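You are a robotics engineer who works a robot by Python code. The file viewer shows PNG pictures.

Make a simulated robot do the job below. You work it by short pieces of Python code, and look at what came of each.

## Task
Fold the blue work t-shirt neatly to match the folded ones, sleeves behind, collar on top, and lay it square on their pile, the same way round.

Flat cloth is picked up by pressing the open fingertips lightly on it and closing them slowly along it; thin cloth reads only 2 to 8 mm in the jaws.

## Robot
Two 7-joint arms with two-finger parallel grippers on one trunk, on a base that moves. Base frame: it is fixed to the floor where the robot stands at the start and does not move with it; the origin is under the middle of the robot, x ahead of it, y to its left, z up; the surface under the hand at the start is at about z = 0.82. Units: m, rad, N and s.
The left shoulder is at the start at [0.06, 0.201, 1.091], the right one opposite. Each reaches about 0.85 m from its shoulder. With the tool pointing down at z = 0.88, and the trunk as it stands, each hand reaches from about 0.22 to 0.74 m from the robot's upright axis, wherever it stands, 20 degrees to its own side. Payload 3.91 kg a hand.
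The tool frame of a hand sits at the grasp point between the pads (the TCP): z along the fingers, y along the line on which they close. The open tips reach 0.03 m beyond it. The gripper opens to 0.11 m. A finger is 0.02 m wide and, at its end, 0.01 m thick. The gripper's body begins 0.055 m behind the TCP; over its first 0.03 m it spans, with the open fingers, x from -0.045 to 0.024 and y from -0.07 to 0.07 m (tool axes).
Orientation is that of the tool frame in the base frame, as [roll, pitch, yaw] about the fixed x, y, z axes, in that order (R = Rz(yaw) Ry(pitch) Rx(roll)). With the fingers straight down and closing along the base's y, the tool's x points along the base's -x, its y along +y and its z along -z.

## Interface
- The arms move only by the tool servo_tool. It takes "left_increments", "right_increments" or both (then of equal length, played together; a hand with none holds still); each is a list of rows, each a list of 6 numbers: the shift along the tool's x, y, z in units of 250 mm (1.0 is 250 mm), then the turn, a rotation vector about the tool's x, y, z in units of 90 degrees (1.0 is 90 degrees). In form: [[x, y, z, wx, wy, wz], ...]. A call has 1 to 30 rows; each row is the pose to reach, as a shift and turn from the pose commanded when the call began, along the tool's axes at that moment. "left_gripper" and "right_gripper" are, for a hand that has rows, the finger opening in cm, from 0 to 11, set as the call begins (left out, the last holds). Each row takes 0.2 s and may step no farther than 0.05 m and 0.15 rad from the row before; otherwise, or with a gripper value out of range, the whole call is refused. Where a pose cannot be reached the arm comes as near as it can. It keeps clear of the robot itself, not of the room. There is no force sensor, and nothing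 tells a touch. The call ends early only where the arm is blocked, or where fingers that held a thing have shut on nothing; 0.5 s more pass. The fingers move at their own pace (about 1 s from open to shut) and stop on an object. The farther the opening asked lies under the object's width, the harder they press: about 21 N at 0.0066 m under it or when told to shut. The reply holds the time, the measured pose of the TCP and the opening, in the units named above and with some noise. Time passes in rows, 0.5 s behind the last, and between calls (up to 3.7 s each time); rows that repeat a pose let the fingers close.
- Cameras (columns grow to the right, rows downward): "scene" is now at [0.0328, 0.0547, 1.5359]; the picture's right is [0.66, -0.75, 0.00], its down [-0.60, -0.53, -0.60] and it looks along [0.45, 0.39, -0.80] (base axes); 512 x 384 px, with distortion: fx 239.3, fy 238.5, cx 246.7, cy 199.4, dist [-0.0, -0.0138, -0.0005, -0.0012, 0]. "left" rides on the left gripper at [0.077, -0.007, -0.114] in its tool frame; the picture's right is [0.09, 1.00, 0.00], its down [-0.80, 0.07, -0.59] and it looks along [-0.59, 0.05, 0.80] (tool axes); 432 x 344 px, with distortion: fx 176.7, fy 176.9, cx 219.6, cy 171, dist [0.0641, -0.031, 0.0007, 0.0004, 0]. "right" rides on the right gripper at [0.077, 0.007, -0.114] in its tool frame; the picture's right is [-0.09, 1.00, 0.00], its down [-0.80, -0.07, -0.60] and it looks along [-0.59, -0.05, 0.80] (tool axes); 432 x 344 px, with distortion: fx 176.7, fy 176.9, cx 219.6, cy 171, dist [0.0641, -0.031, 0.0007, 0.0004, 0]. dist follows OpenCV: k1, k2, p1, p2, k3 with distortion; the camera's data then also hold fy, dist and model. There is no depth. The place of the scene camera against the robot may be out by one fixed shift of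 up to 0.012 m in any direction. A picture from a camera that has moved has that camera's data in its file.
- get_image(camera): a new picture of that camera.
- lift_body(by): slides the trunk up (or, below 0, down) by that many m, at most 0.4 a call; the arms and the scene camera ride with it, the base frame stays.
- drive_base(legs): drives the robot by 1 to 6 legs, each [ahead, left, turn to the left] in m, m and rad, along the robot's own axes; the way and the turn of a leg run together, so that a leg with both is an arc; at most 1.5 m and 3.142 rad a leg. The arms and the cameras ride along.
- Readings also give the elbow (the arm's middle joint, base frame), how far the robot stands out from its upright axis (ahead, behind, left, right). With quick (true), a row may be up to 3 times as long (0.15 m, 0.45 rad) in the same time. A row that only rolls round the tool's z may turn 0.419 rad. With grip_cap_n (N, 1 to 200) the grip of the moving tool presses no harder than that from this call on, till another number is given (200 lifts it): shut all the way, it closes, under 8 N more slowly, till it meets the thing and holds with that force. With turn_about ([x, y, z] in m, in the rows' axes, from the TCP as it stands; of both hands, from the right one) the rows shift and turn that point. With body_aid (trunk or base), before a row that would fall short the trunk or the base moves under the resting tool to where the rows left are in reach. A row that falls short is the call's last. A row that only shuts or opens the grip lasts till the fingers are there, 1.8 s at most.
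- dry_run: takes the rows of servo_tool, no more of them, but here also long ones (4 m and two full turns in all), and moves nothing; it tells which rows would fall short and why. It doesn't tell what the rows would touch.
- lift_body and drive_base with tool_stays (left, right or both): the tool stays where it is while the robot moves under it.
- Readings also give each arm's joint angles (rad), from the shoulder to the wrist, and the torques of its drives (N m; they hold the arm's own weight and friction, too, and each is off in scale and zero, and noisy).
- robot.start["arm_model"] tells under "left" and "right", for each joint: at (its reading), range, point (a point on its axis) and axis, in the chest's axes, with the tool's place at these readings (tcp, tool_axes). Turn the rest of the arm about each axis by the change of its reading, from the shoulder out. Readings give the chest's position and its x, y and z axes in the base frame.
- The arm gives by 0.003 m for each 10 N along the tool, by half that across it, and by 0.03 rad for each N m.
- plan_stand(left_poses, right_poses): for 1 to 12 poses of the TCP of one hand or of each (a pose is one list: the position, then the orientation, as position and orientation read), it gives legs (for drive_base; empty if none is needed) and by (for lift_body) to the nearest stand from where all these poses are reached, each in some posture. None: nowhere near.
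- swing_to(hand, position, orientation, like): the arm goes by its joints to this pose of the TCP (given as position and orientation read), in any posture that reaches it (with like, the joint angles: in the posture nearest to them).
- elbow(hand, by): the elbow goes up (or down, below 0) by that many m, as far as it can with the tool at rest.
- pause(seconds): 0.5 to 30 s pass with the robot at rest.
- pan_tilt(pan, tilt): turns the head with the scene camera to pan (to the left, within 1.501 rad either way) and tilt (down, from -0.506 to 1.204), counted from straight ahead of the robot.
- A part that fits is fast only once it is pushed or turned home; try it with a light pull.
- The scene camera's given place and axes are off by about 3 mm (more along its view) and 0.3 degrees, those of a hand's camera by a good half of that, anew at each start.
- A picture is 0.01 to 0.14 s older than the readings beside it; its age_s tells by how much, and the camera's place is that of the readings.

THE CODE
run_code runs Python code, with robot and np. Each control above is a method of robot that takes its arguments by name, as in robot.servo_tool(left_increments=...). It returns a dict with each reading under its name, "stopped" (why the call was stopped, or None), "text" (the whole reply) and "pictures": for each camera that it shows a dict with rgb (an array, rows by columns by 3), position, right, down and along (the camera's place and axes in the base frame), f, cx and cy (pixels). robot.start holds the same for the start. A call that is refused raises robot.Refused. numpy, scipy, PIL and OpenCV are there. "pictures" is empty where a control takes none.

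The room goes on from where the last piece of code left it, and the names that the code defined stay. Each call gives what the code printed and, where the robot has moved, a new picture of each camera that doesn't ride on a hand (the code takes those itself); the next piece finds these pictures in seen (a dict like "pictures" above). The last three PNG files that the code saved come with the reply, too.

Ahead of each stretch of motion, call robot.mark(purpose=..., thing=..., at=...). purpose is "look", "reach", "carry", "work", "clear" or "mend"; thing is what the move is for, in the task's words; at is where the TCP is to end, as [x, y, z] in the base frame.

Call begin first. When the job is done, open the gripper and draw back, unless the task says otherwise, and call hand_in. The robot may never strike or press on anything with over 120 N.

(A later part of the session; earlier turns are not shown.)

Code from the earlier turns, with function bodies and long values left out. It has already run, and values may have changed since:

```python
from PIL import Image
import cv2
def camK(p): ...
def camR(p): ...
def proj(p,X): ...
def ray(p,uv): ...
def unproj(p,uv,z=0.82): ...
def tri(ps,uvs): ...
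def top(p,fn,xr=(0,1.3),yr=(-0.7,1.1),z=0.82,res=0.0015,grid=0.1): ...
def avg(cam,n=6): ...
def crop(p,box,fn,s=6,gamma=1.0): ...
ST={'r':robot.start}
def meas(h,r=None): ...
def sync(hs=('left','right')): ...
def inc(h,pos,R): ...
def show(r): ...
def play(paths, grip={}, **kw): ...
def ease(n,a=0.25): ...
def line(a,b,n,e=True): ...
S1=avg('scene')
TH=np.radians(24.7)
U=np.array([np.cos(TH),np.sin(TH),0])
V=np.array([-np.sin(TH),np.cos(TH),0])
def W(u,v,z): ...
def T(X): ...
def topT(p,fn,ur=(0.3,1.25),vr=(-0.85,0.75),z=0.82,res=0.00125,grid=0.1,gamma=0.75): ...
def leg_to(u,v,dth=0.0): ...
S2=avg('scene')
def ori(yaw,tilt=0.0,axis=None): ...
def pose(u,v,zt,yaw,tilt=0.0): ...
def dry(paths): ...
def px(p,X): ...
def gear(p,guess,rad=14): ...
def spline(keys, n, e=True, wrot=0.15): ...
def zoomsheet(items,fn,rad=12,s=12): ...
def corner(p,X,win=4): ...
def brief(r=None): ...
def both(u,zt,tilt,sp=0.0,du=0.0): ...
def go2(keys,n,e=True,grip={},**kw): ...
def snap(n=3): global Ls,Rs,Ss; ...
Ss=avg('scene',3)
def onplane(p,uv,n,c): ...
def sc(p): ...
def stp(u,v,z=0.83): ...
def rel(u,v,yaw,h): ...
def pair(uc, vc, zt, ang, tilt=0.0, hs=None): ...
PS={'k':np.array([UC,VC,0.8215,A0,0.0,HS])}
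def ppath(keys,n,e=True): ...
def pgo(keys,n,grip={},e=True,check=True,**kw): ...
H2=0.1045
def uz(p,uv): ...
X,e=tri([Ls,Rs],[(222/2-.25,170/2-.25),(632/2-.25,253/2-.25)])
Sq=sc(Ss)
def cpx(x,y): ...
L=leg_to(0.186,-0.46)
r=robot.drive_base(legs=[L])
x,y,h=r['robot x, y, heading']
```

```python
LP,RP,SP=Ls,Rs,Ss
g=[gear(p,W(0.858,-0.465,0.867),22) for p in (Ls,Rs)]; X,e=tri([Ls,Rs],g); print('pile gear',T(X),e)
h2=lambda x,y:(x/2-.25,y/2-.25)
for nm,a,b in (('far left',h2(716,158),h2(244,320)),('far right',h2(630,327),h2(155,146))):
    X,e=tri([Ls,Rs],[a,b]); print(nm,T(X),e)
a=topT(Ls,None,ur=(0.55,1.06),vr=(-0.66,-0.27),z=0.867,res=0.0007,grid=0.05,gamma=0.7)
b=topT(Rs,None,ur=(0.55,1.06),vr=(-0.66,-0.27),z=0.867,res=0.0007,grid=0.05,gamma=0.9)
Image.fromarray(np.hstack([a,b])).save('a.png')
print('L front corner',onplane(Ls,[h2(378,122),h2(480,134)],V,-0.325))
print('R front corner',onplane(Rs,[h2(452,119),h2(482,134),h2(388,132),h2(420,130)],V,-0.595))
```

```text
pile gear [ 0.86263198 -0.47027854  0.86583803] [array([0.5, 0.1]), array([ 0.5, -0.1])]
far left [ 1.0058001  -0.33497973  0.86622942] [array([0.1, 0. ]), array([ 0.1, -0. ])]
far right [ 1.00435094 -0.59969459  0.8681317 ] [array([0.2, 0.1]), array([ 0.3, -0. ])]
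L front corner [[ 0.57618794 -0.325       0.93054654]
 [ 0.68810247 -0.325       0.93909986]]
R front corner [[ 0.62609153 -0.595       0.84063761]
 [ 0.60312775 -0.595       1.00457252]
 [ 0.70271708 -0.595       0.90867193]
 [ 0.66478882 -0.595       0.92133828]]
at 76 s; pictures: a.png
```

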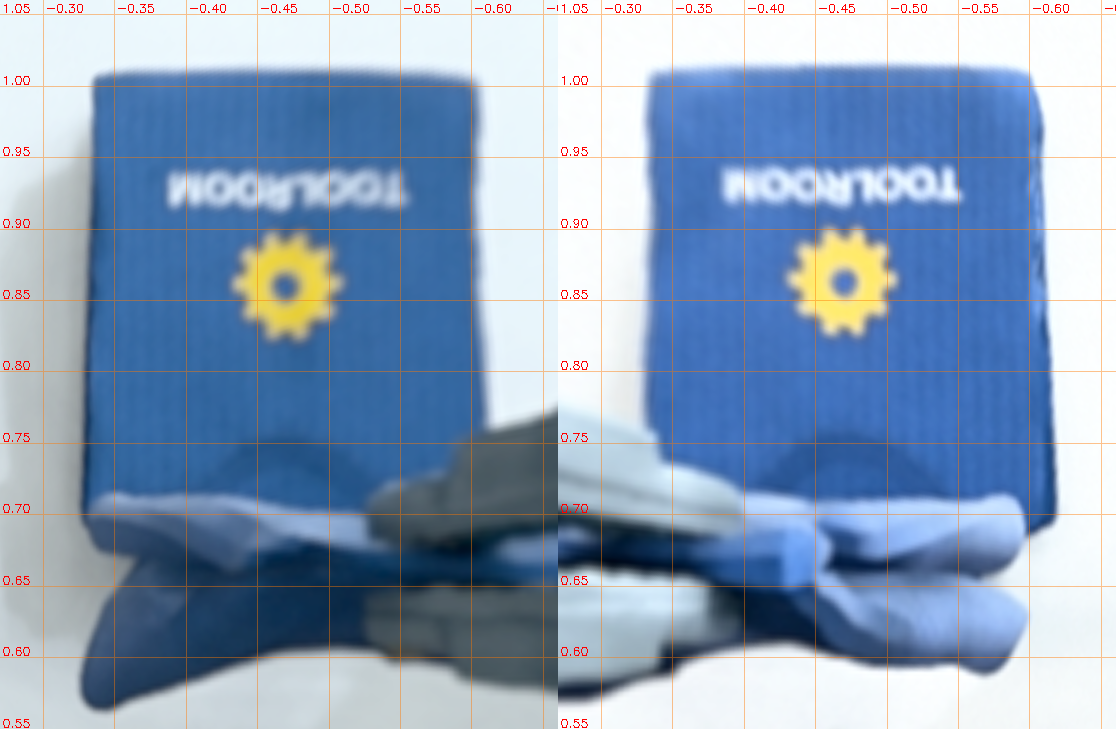

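```python
VP,AP=-0.466,90.5
PS['k']=np.array([0.6465,-0.4606,1.2455,90,0,H2])
full=[(0.645,VP,1.195,AP,-12,H2),(0.675,VP,1.168,AP,-13,H2),(0.76,VP,1.122,AP,-10,H2),(0.88,VP,1.02,AP,0,H2),(0.95,VP,0.935,AP,14,H2),(0.986,VP,0.886,AP,22,H2)]
s=[pair(*k) for k in full]
d=dry({'left':[k[0] for k in s],'right':[k[1] for k in s]})
for uu,tt in ((0.986,16),(0.986,19),(1.01,28),(1.02,32),(1.03,36)):
    s2=s[:-1]+[pair(uu,VP,0.886,AP,tt,H2)]; print(uu,tt,end=' '); dry({'left':[k[0] for k in s2],'right':[k[1] for k in s2]})
if 'every row is in reach' in d['text']:
    robot.mark(purpose='carry',thing='blue work t-shirt',at=list(s[-1][0][0]))
    r=pgo(full[:3],14); brief(); snap()
```

```text
left hand would fall short: row 4 (row 4: joint 4 at its end (1 is at the shoulder); short by 0.009 m and 0.0 rad; another posture of the arm reaches the last pose; with body_aid the robot looks for a place from which the rows are in reach)
0.986 16 left hand would fall short: row 4, 6 (row 4: joint 4 at its end (1 is at the shoulder); short by 0.009 m and 0.0 rad; no clear posture reaches the last pose from here; it does with the base 0.1 m ahead and 0.0 to the left; it does with the tool turned by [0.227, -0.471, 0.0] rad about the base axes; with body_aid the robot looks for a place from which the rows are in reach)
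right hand would fall short: row 6 (row 6: joint 4 at its end (1 is at the shoulder); short by 0.051 m and 0.017 rad; no clear posture reaches the last pose from here; it does with the base 0.1 m ahead and 0.0 to the left; it does with the tool turned by [0.227, -0.471, 0.0] rad about the base axes; with body_aid the robot looks for a place from which the rows are in reach)
0.986 19 left hand would fall short: row 4, 6 (row 4: joint 4 at its end (1 is at the shoulder); short by 0.009 m and 0.0 rad; no clear posture reaches the last pose from here; it does with the base 0.1 m ahead and 0.0 to the left; it does with the tool turned by [0.227, -0.471, 0.0] rad about the base axes; with body_aid the robot looks for a place from which the rows are in reach)
right hand would fall short: row 6 (row 6: joint 4 at its end (1 is at the shoulder); short by 0.041 m and 0.07 rad; no clear posture reaches the last pose from here; it does with the base 0.1 m ahead and 0.0 to the left; it does with the tool turned by [0.227, -0.471, 0.0] rad about the base axes; with body_aid the robot looks for a place from which the rows are in reach)
1.01 28 left hand would fall short: row 4 (row 4: joint 4 at its end (1 is at the shoulder); short by 0.009 m and 0.0 rad; no clear posture reaches the last pose from here; it does with the base 0.1 m ahead and 0.0 to the left; it does with the tool turned by [0.227, -0.471, 0.0] rad about the base axes; with body_aid the robot looks for a place from which the rows are in reach)
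1.02 32 left hand would fall short: row 4 (row 4: joint 4 at its end (1 is at the shoulder); short by 0.009 m and 0.0 rad; another posture of the arm reaches the last pose; with body_aid the robot looks for a place from which the rows are in reach)
1.03 36 left hand would fall short: row 4 (row 4: joint 4 at its end (1 is at the shoulder); short by 0.009 m and 0.0 rad; another posture of the arm reaches the last pose; with body_aid the robot looks for a place from which the rows are in reach)
at 76 s; pictures: scene
```

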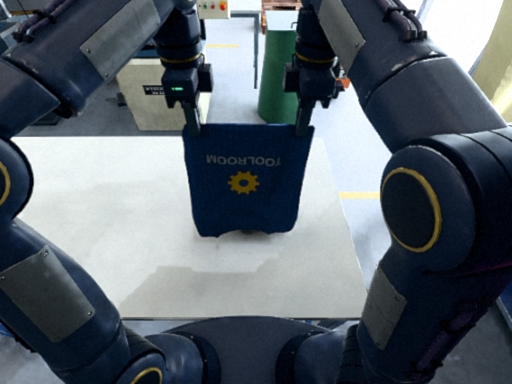

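```python
full=[(0.645,VP,1.195,AP,-11,H2),(0.675,VP,1.168,AP,-11,H2),(0.76,VP,1.122,AP,-4,H2),(0.88,VP,1.02,AP,12,H2),(0.95,VP,0.935,AP,21,H2),(0.986,VP,0.886,AP,26,H2)]
s=[pair(*k) for k in ppath(full,30)]
d=dry({'left':[k[0] for k in s],'right':[k[1] for k in s]})
if 'every row is in reach' in d['text']:
    robot.mark(purpose='carry',thing='blue work t-shirt',at=list(s[-1][0][0]))
    r=pgo(full[:3],14); brief(); snap()
```

```text
every row is in reach
every row is in reach
left tip [ 0.7589 -0.3608  1.1219] cmd [ 0.7591 -0.3615  1.122 ] w 0.0076 tq [-6.25, -16.75, 1.61, -6.08, -0.01, 0.03, 0.1] angerr 0.004
right tip [ 0.761  -0.5701  1.1221] cmd [ 0.7609 -0.5705  1.122 ] w 0.0072 tq [-6.02, -14.08, -0.91, -6.43, -0.06, -0.03, -0.05] angerr 0.003
t 79.2 stopped None chest z 1.0908
at 80 s; pictures: scene, a.png, b.png, c.png
```

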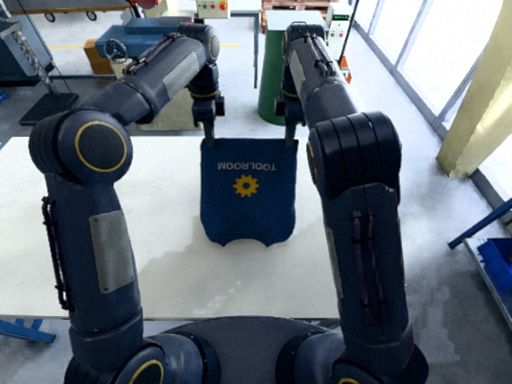

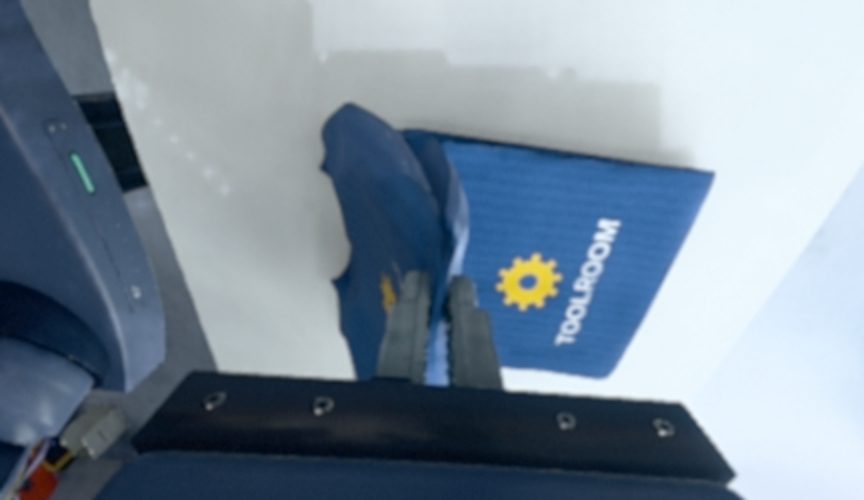

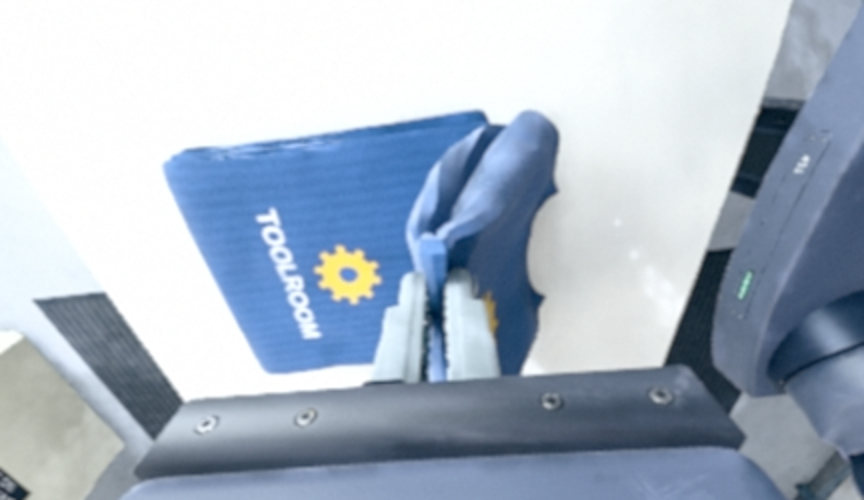

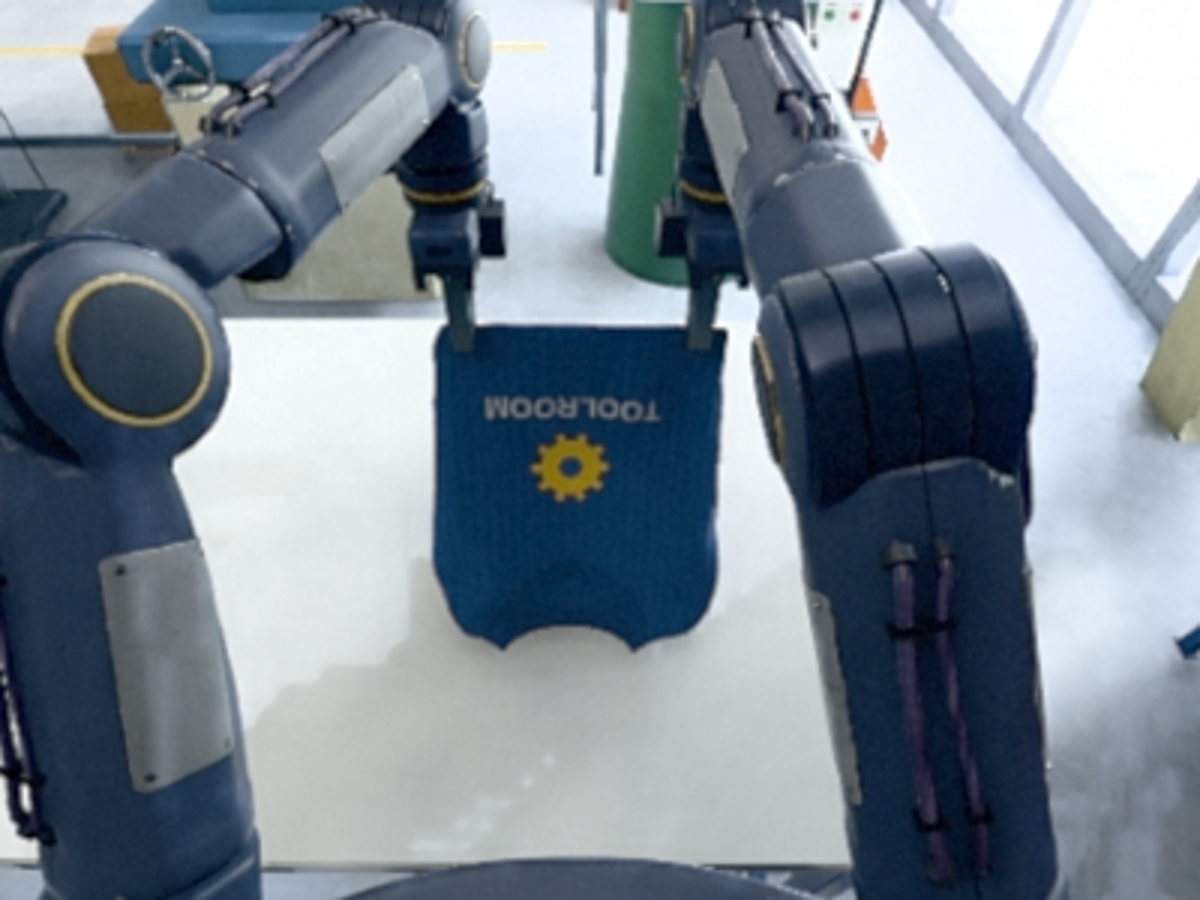

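```python
r=pgo([(0.875,VP,1.022,AP,12,H2),(0.945,VP,0.937,AP,21,H2)],14); brief(); snap()
topT(sc(Ss),'c.png',ur=(0.52,1.08),vr=(-0.72,-0.22),z=0.885,res=0.0007,grid=0.05,gamma=0.55)
```

```text
every row is in reach
left tip [ 0.9437 -0.3611  0.9372] cmd [ 0.9441 -0.3615  0.937 ] w 0.0076 tq [-7.55, -20.25, 1.21, -7.07, -0.16, -0.44, 0.0] angerr 0.003
right tip [ 0.9459 -0.5701  0.9366] cmd [ 0.9459 -0.5705  0.937 ] w 0.0072 tq [-7.81, -19.05, -1.41, -6.15, -0.06, -0.63, 0.01] angerr 0.005
t 83.0 stopped None chest z 1.0904
at 83 s; pictures: scene, a.png, b.png, c.png
```

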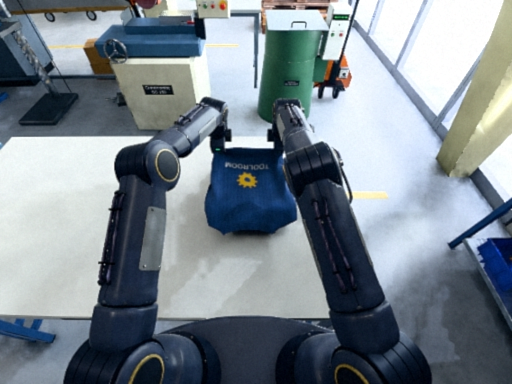

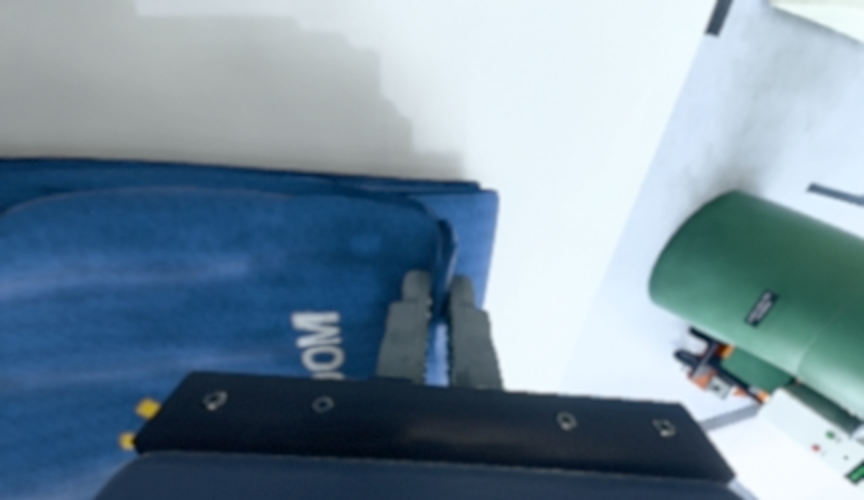

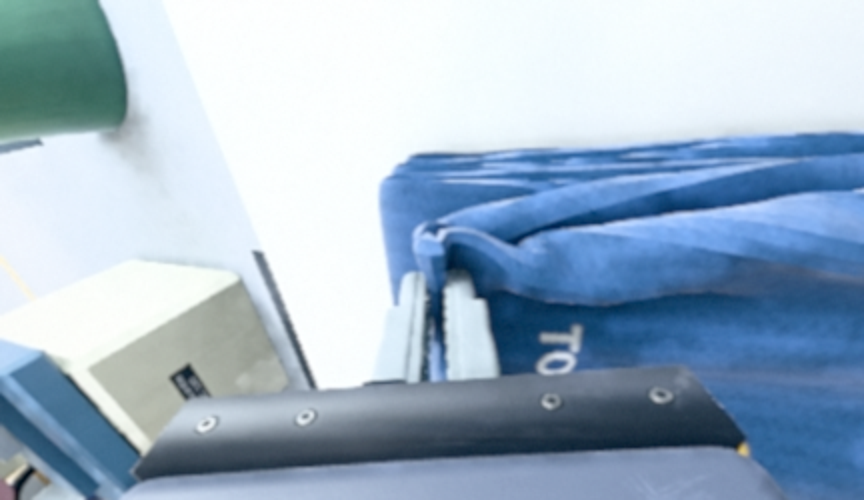

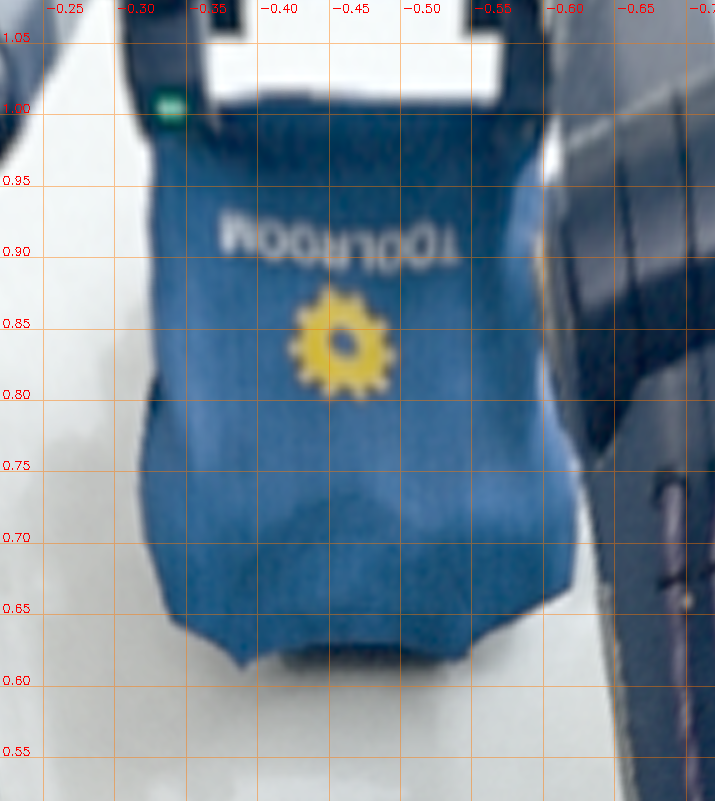

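```python
r=pgo([(0.972,VP-0.001,0.905,AP,24,H2),(0.988,VP-0.001,0.889,AP,27,H2)],7); brief(); snap()
topT(sc(Ss),'c.png',ur=(0.52,1.08),vr=(-0.72,-0.22),z=0.885,res=0.0007,grid=0.05,gamma=0.55)
```

```text
every row is in reach
left tip [ 0.986  -0.3625  0.8933] cmd [ 0.9871 -0.3625  0.889 ] w 0.008 tq [-5.47, -17.55, 0.48, -5.61, -0.2, -0.65, -0.02] angerr 0.005
right tip [ 0.9875 -0.5714  0.8936] cmd [ 0.9889 -0.5715  0.889 ] w 0.0076 tq [-5.64, -15.58, -0.89, -4.5, -0.12, -0.74, 0.02] angerr 0.007
t 85.0 stopped None chest z 1.0907
at 86 s; pictures: scene, a.png, b.png, c.png
```

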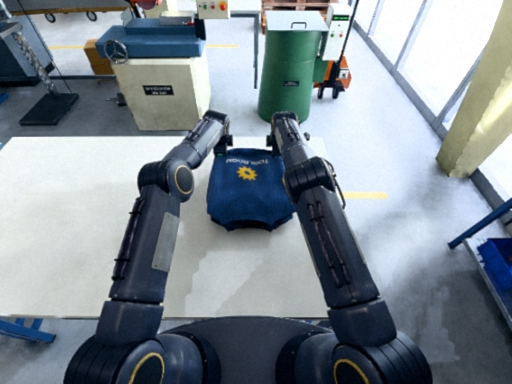

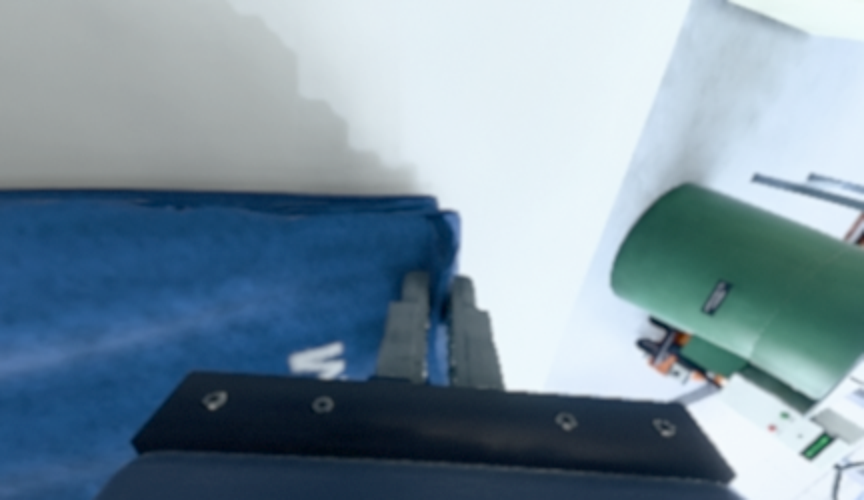

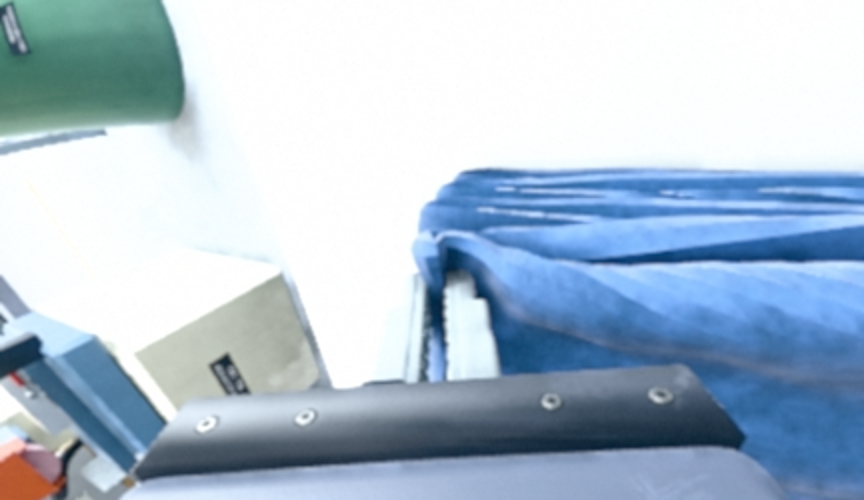

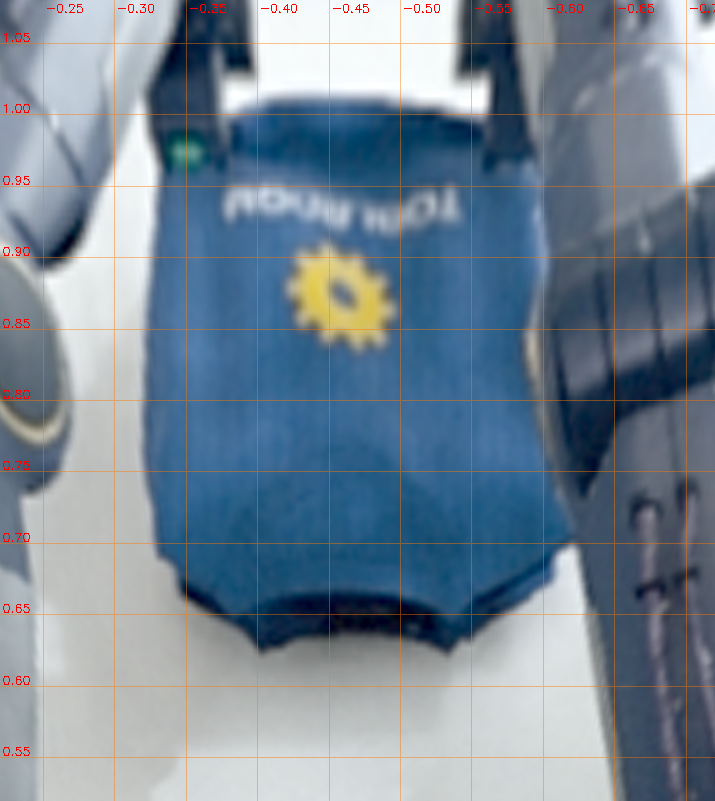

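```python
crop(Ss,(190,130,310,245),'d.png',8,0.5)
robot.mark(purpose='clear',thing='blue work t-shirt',at=list(pair(0.997,VP-0.001,0.902,AP,30,H2)[0][0]))
r=pgo([(0.991,VP-0.001,0.897,AP,28,H2),(0.997,VP-0.001,0.902,AP,30,H2)],4,{'left':3.0,'right':3.0},e=False); brief(); snap()
topT(sc(Ss),'c.png',ur=(0.52,1.08),vr=(-0.72,-0.22),z=0.885,res=0.0007,grid=0.05,gamma=0.55)
```

```text
every row is in reach
left tip [ 0.9964 -0.362   0.9022] cmd [ 0.9961 -0.3625  0.902 ] w 0.0304 tq [-7.97, -21.36, 0.83, -6.64, -0.15, -0.63, 0.03] angerr 0.002
right tip [ 0.9985 -0.5714  0.9026] cmd [ 0.9979 -0.5715  0.902 ] w 0.0296 tq [-7.95, -19.15, -1.14, -6.51, -0.09, -0.54, 0.03] angerr 0.001
t 87.1 stopped None chest z 1.0903
at 87 s; pictures: scene, a.png, b.png, c.png
```

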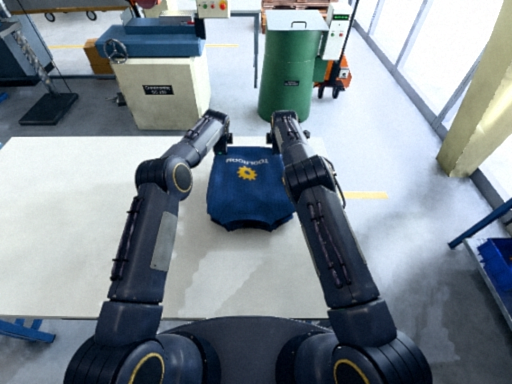

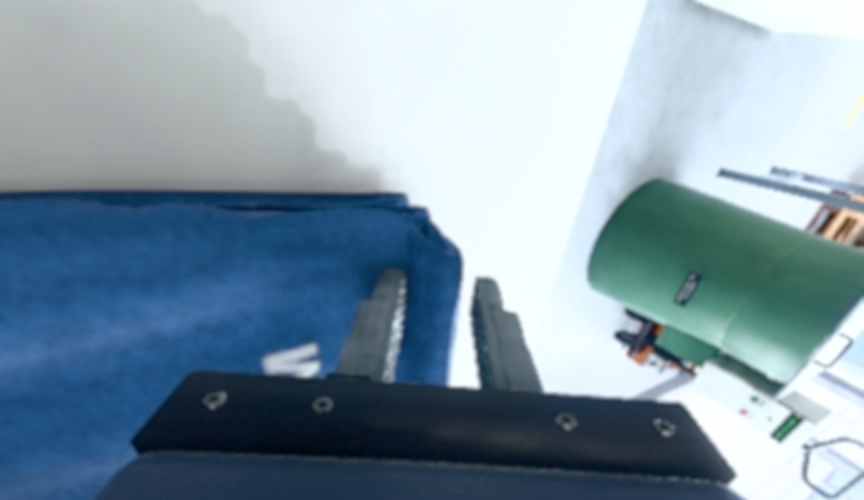

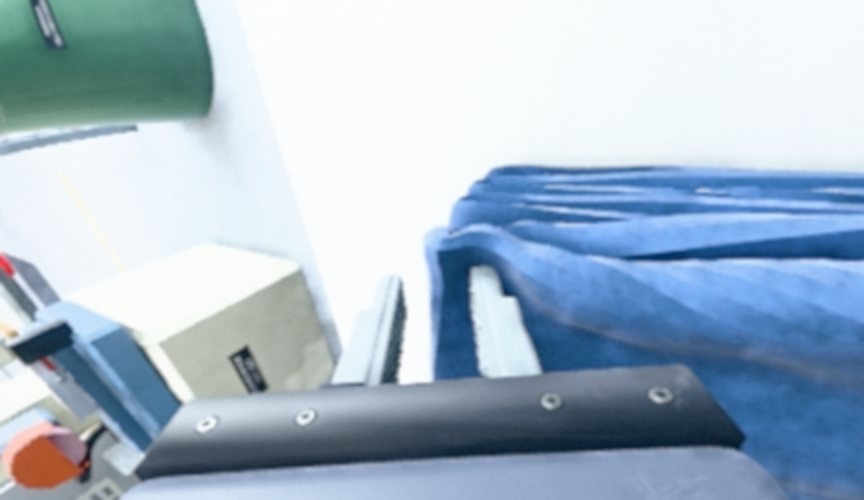

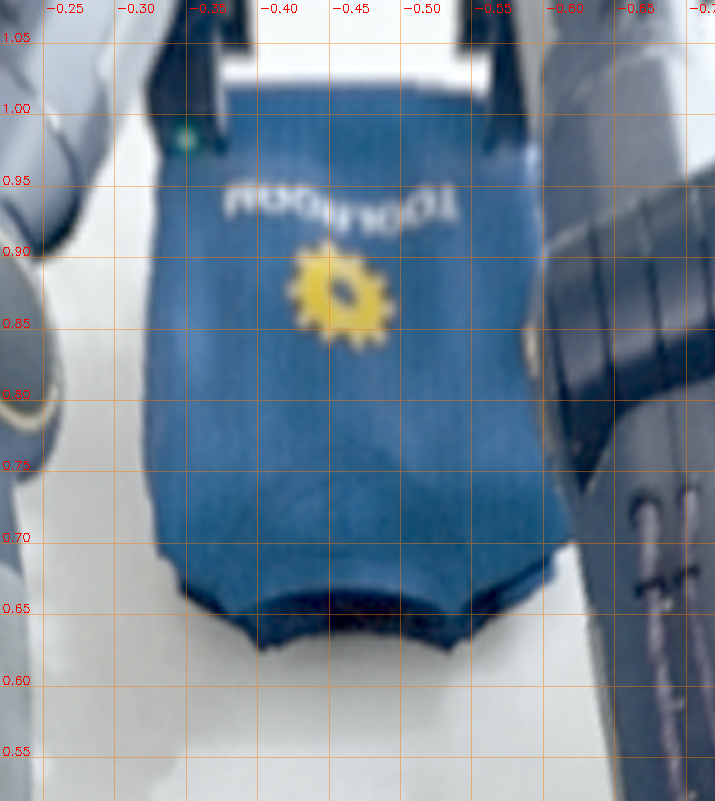

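```python
robot.mark(purpose='clear',thing='blue work t-shirt',at=list(pair(0.80,VP,1.06,AP,0,0.25)[0][0]))
r=pgo([(0.995,VP-0.001,0.935,AP,32,H2+0.003),(0.93,VP,1.0,AP,22,0.16),(0.80,VP,1.06,AP,0,0.25)],14,{'left':6.0,'right':6.0}); brief(); snap(6)
a=topT(sc(Ss),None,ur=(0.58,1.08),vr=(-0.68,-0.26),z=0.89,res=0.0007,grid=0.05,gamma=0.55)
Image.fromarray(a).save('c.png')
```

```text
every row is in reach
left tip [ 0.7975 -0.2153  1.0601] cmd [ 0.7978 -0.216   1.06  ] w 0.06 tq [-6.61, -16.77, 1.81, -6.27, -0.02, 0.01, 0.07] angerr 0.003
right tip [ 0.8026 -0.7158  1.06  ] cmd [ 0.8022 -0.716   1.06  ] w 0.0596 tq [-7.33, -15.21, -1.32, -5.71, -0.09, -0.09, -0.03] angerr 0.005
t 90.5 stopped None chest z 1.091
at 90 s; pictures: scene, a.png, b.png, c.png
```

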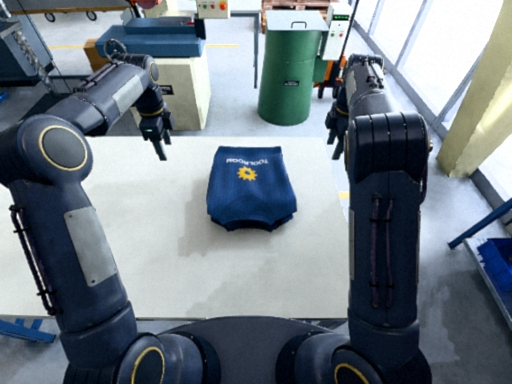

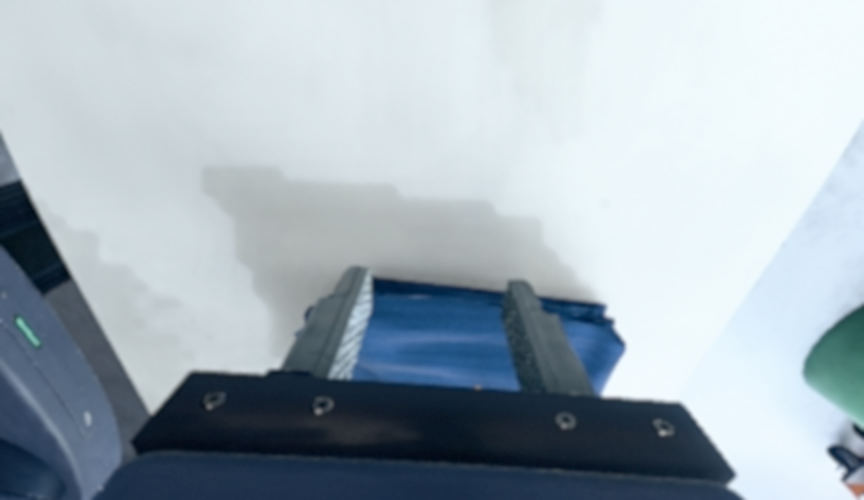

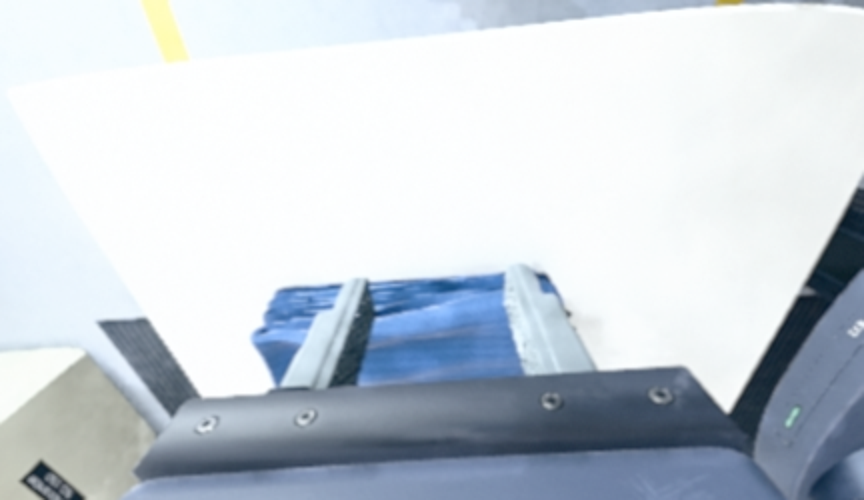

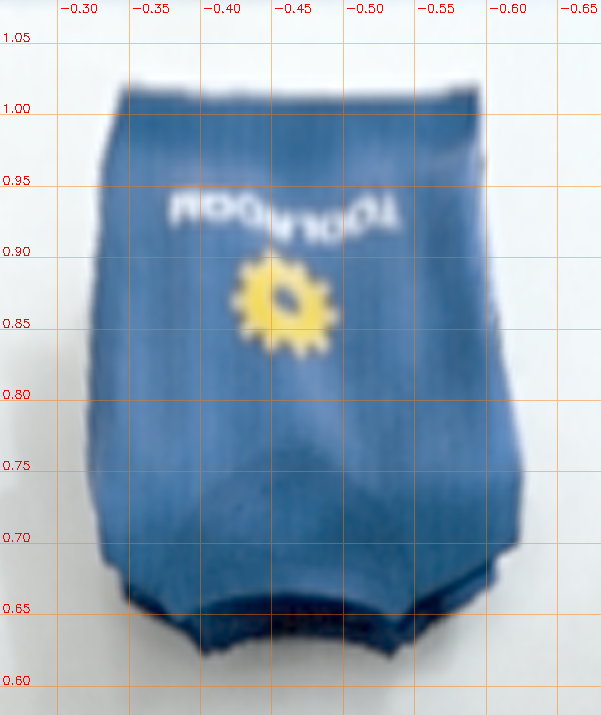

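```python
Sq=sc(Ss); SF,LF,RF=Ss,Ls,Rs
def stq(u,v,z=0.89): return px(Sq,W(u,v,z))
for nm,p,a,b in (('far left',Ls,stq(1.018,-0.346),h2(625,347)),('far right',Rs,stq(1.02,-0.594),h2(252,338))):
    X,e=tri([Sq,p],[a,b]); print(nm,T(X),e)
crop(Ss,(195,135,310,240),'c.png',9,0.5)
crop(Ls,(140,120,330,210),'a.png',6,0.6);crop(Rs,(115,120,305,210),'b.png',6,0.9)
print('gear top from left',onplane(Ls,[h2(478,386)],V,-0.42))
```

```text
far left [ 1.00811041 -0.34828148  0.90059341] [array([ 0.1, -0.4]), array([-0.7, -0.6])]
far right [ 1.00677872 -0.59129319  0.90237055] [array([-0.1, -0.2]), array([ 0.4, -0.4])]
gear top from left [[ 0.86321309 -0.42        0.9023674 ]]
at 90 s; pictures: c.png, a.png, b.png
```

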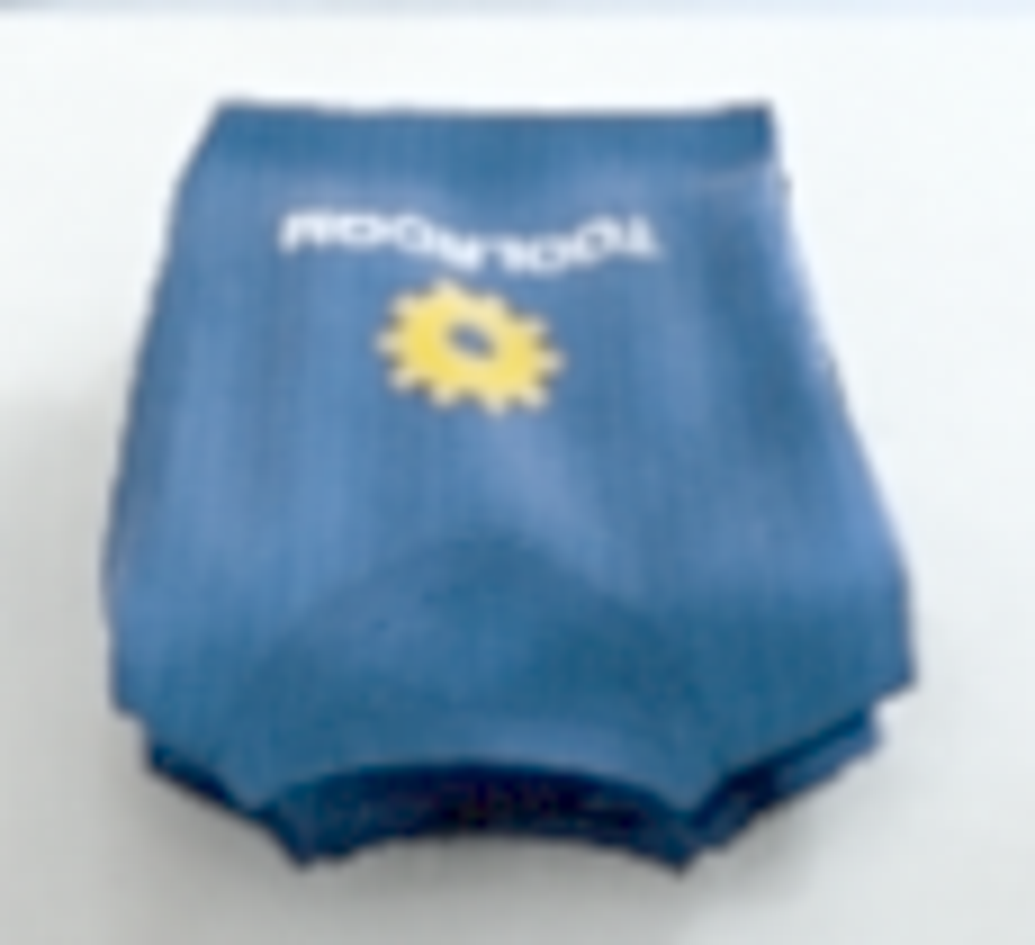

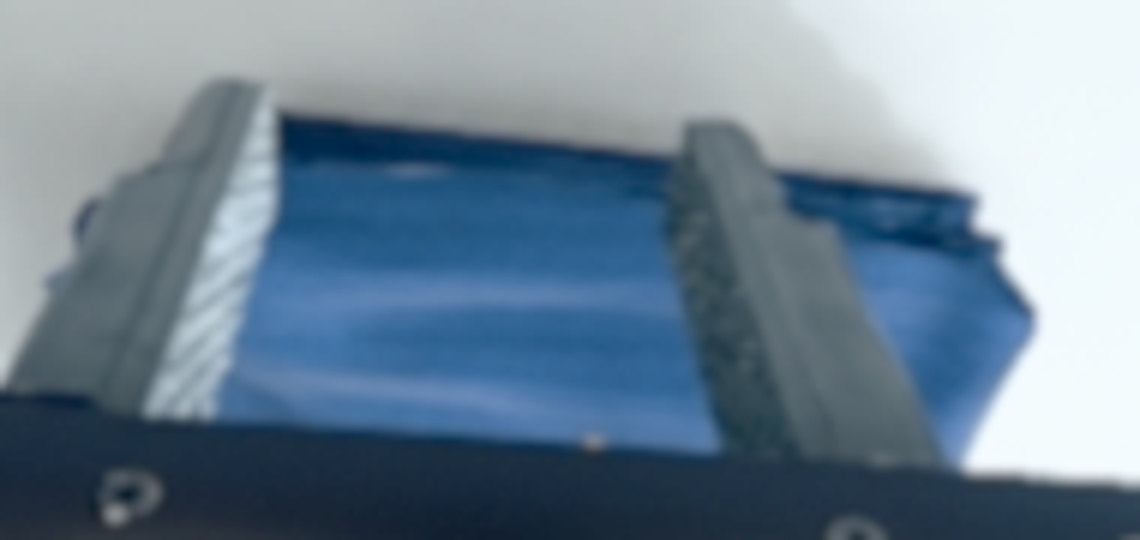

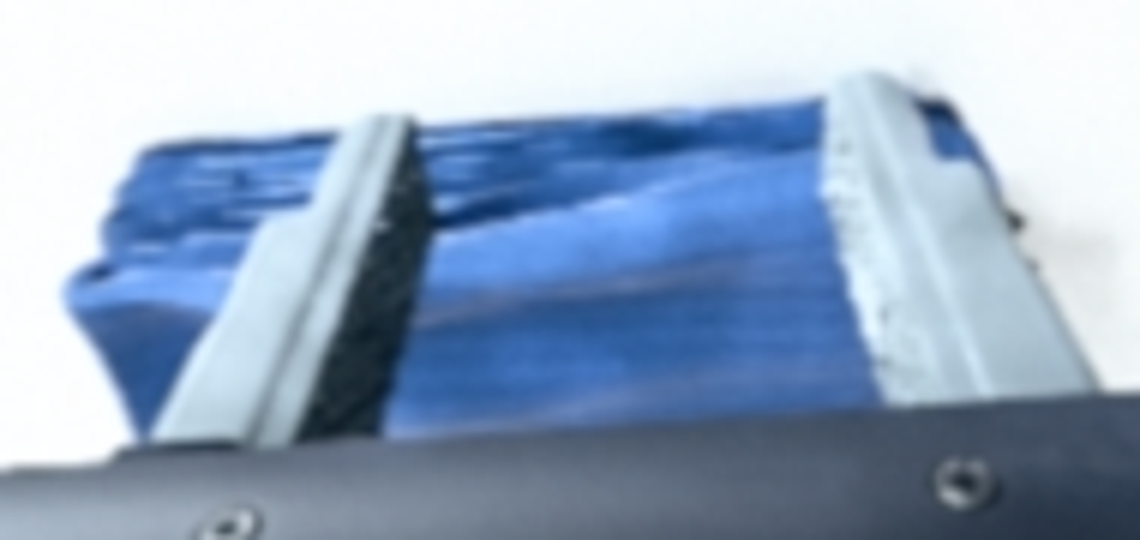

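```python
Sn=avg('scene',4); print('change since last picture',np.abs(Sn['rgb'][135:240,195:310].astype(float)-SF['rgb'][135:240,195:310]).mean())
ur,vr,res=(0.58,1.08),(-0.68,-0.26),0.0007
a=topT(sc(Sn),None,ur=ur,vr=vr,z=0.895,res=res,grid=0.05,gamma=0.55)
out=np.array([(1.006,-0.335),(1.004,-0.600),(0.85,-0.603),(0.70,-0.612),(0.645,-0.535),(0.662,-0.46),(0.647,-0.385),(0.70,-0.33)])
pts=np.c_[(vr[1]-out[:,1])/res,(ur[1]-out[:,0])/res].astype(np.int32); cv2.polylines(a,[pts],True,(0,255,0),1)
Image.fromarray(a).save('c.png')
print('pile foot tips now',T(unproj(sc(Sn),[(195+303/9-.45,135+866/9-.45),(195+680/9-.45,135+874/9-.45)],0.828)))
print('pile foot tips before',T(unproj(sc(S1),[(245+498/10-.45,130+745/10-.45),(245+810/10-.45,130+680/10-.45)],0.828)))
```

```text
change since last picture 0.8846652864044169
pile foot tips now [[ 0.65730867 -0.39829223  0.828     ]
 [ 0.65470046 -0.53961408  0.828     ]]
pile foot tips before [[ 0.65281053 -0.38500234  0.828     ]
 [ 0.65105917 -0.52689645  0.828     ]]
at 90 s; pictures: c.png
```

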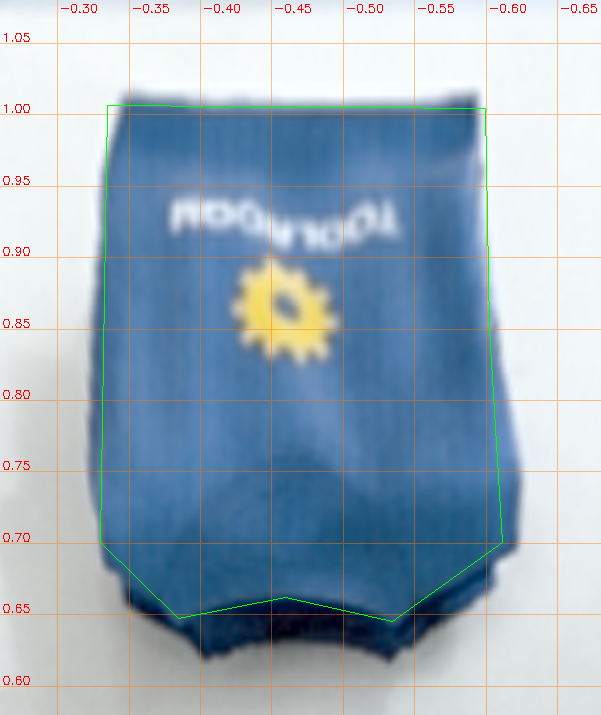

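Request:
hand_in()

```text
Handed in.
```

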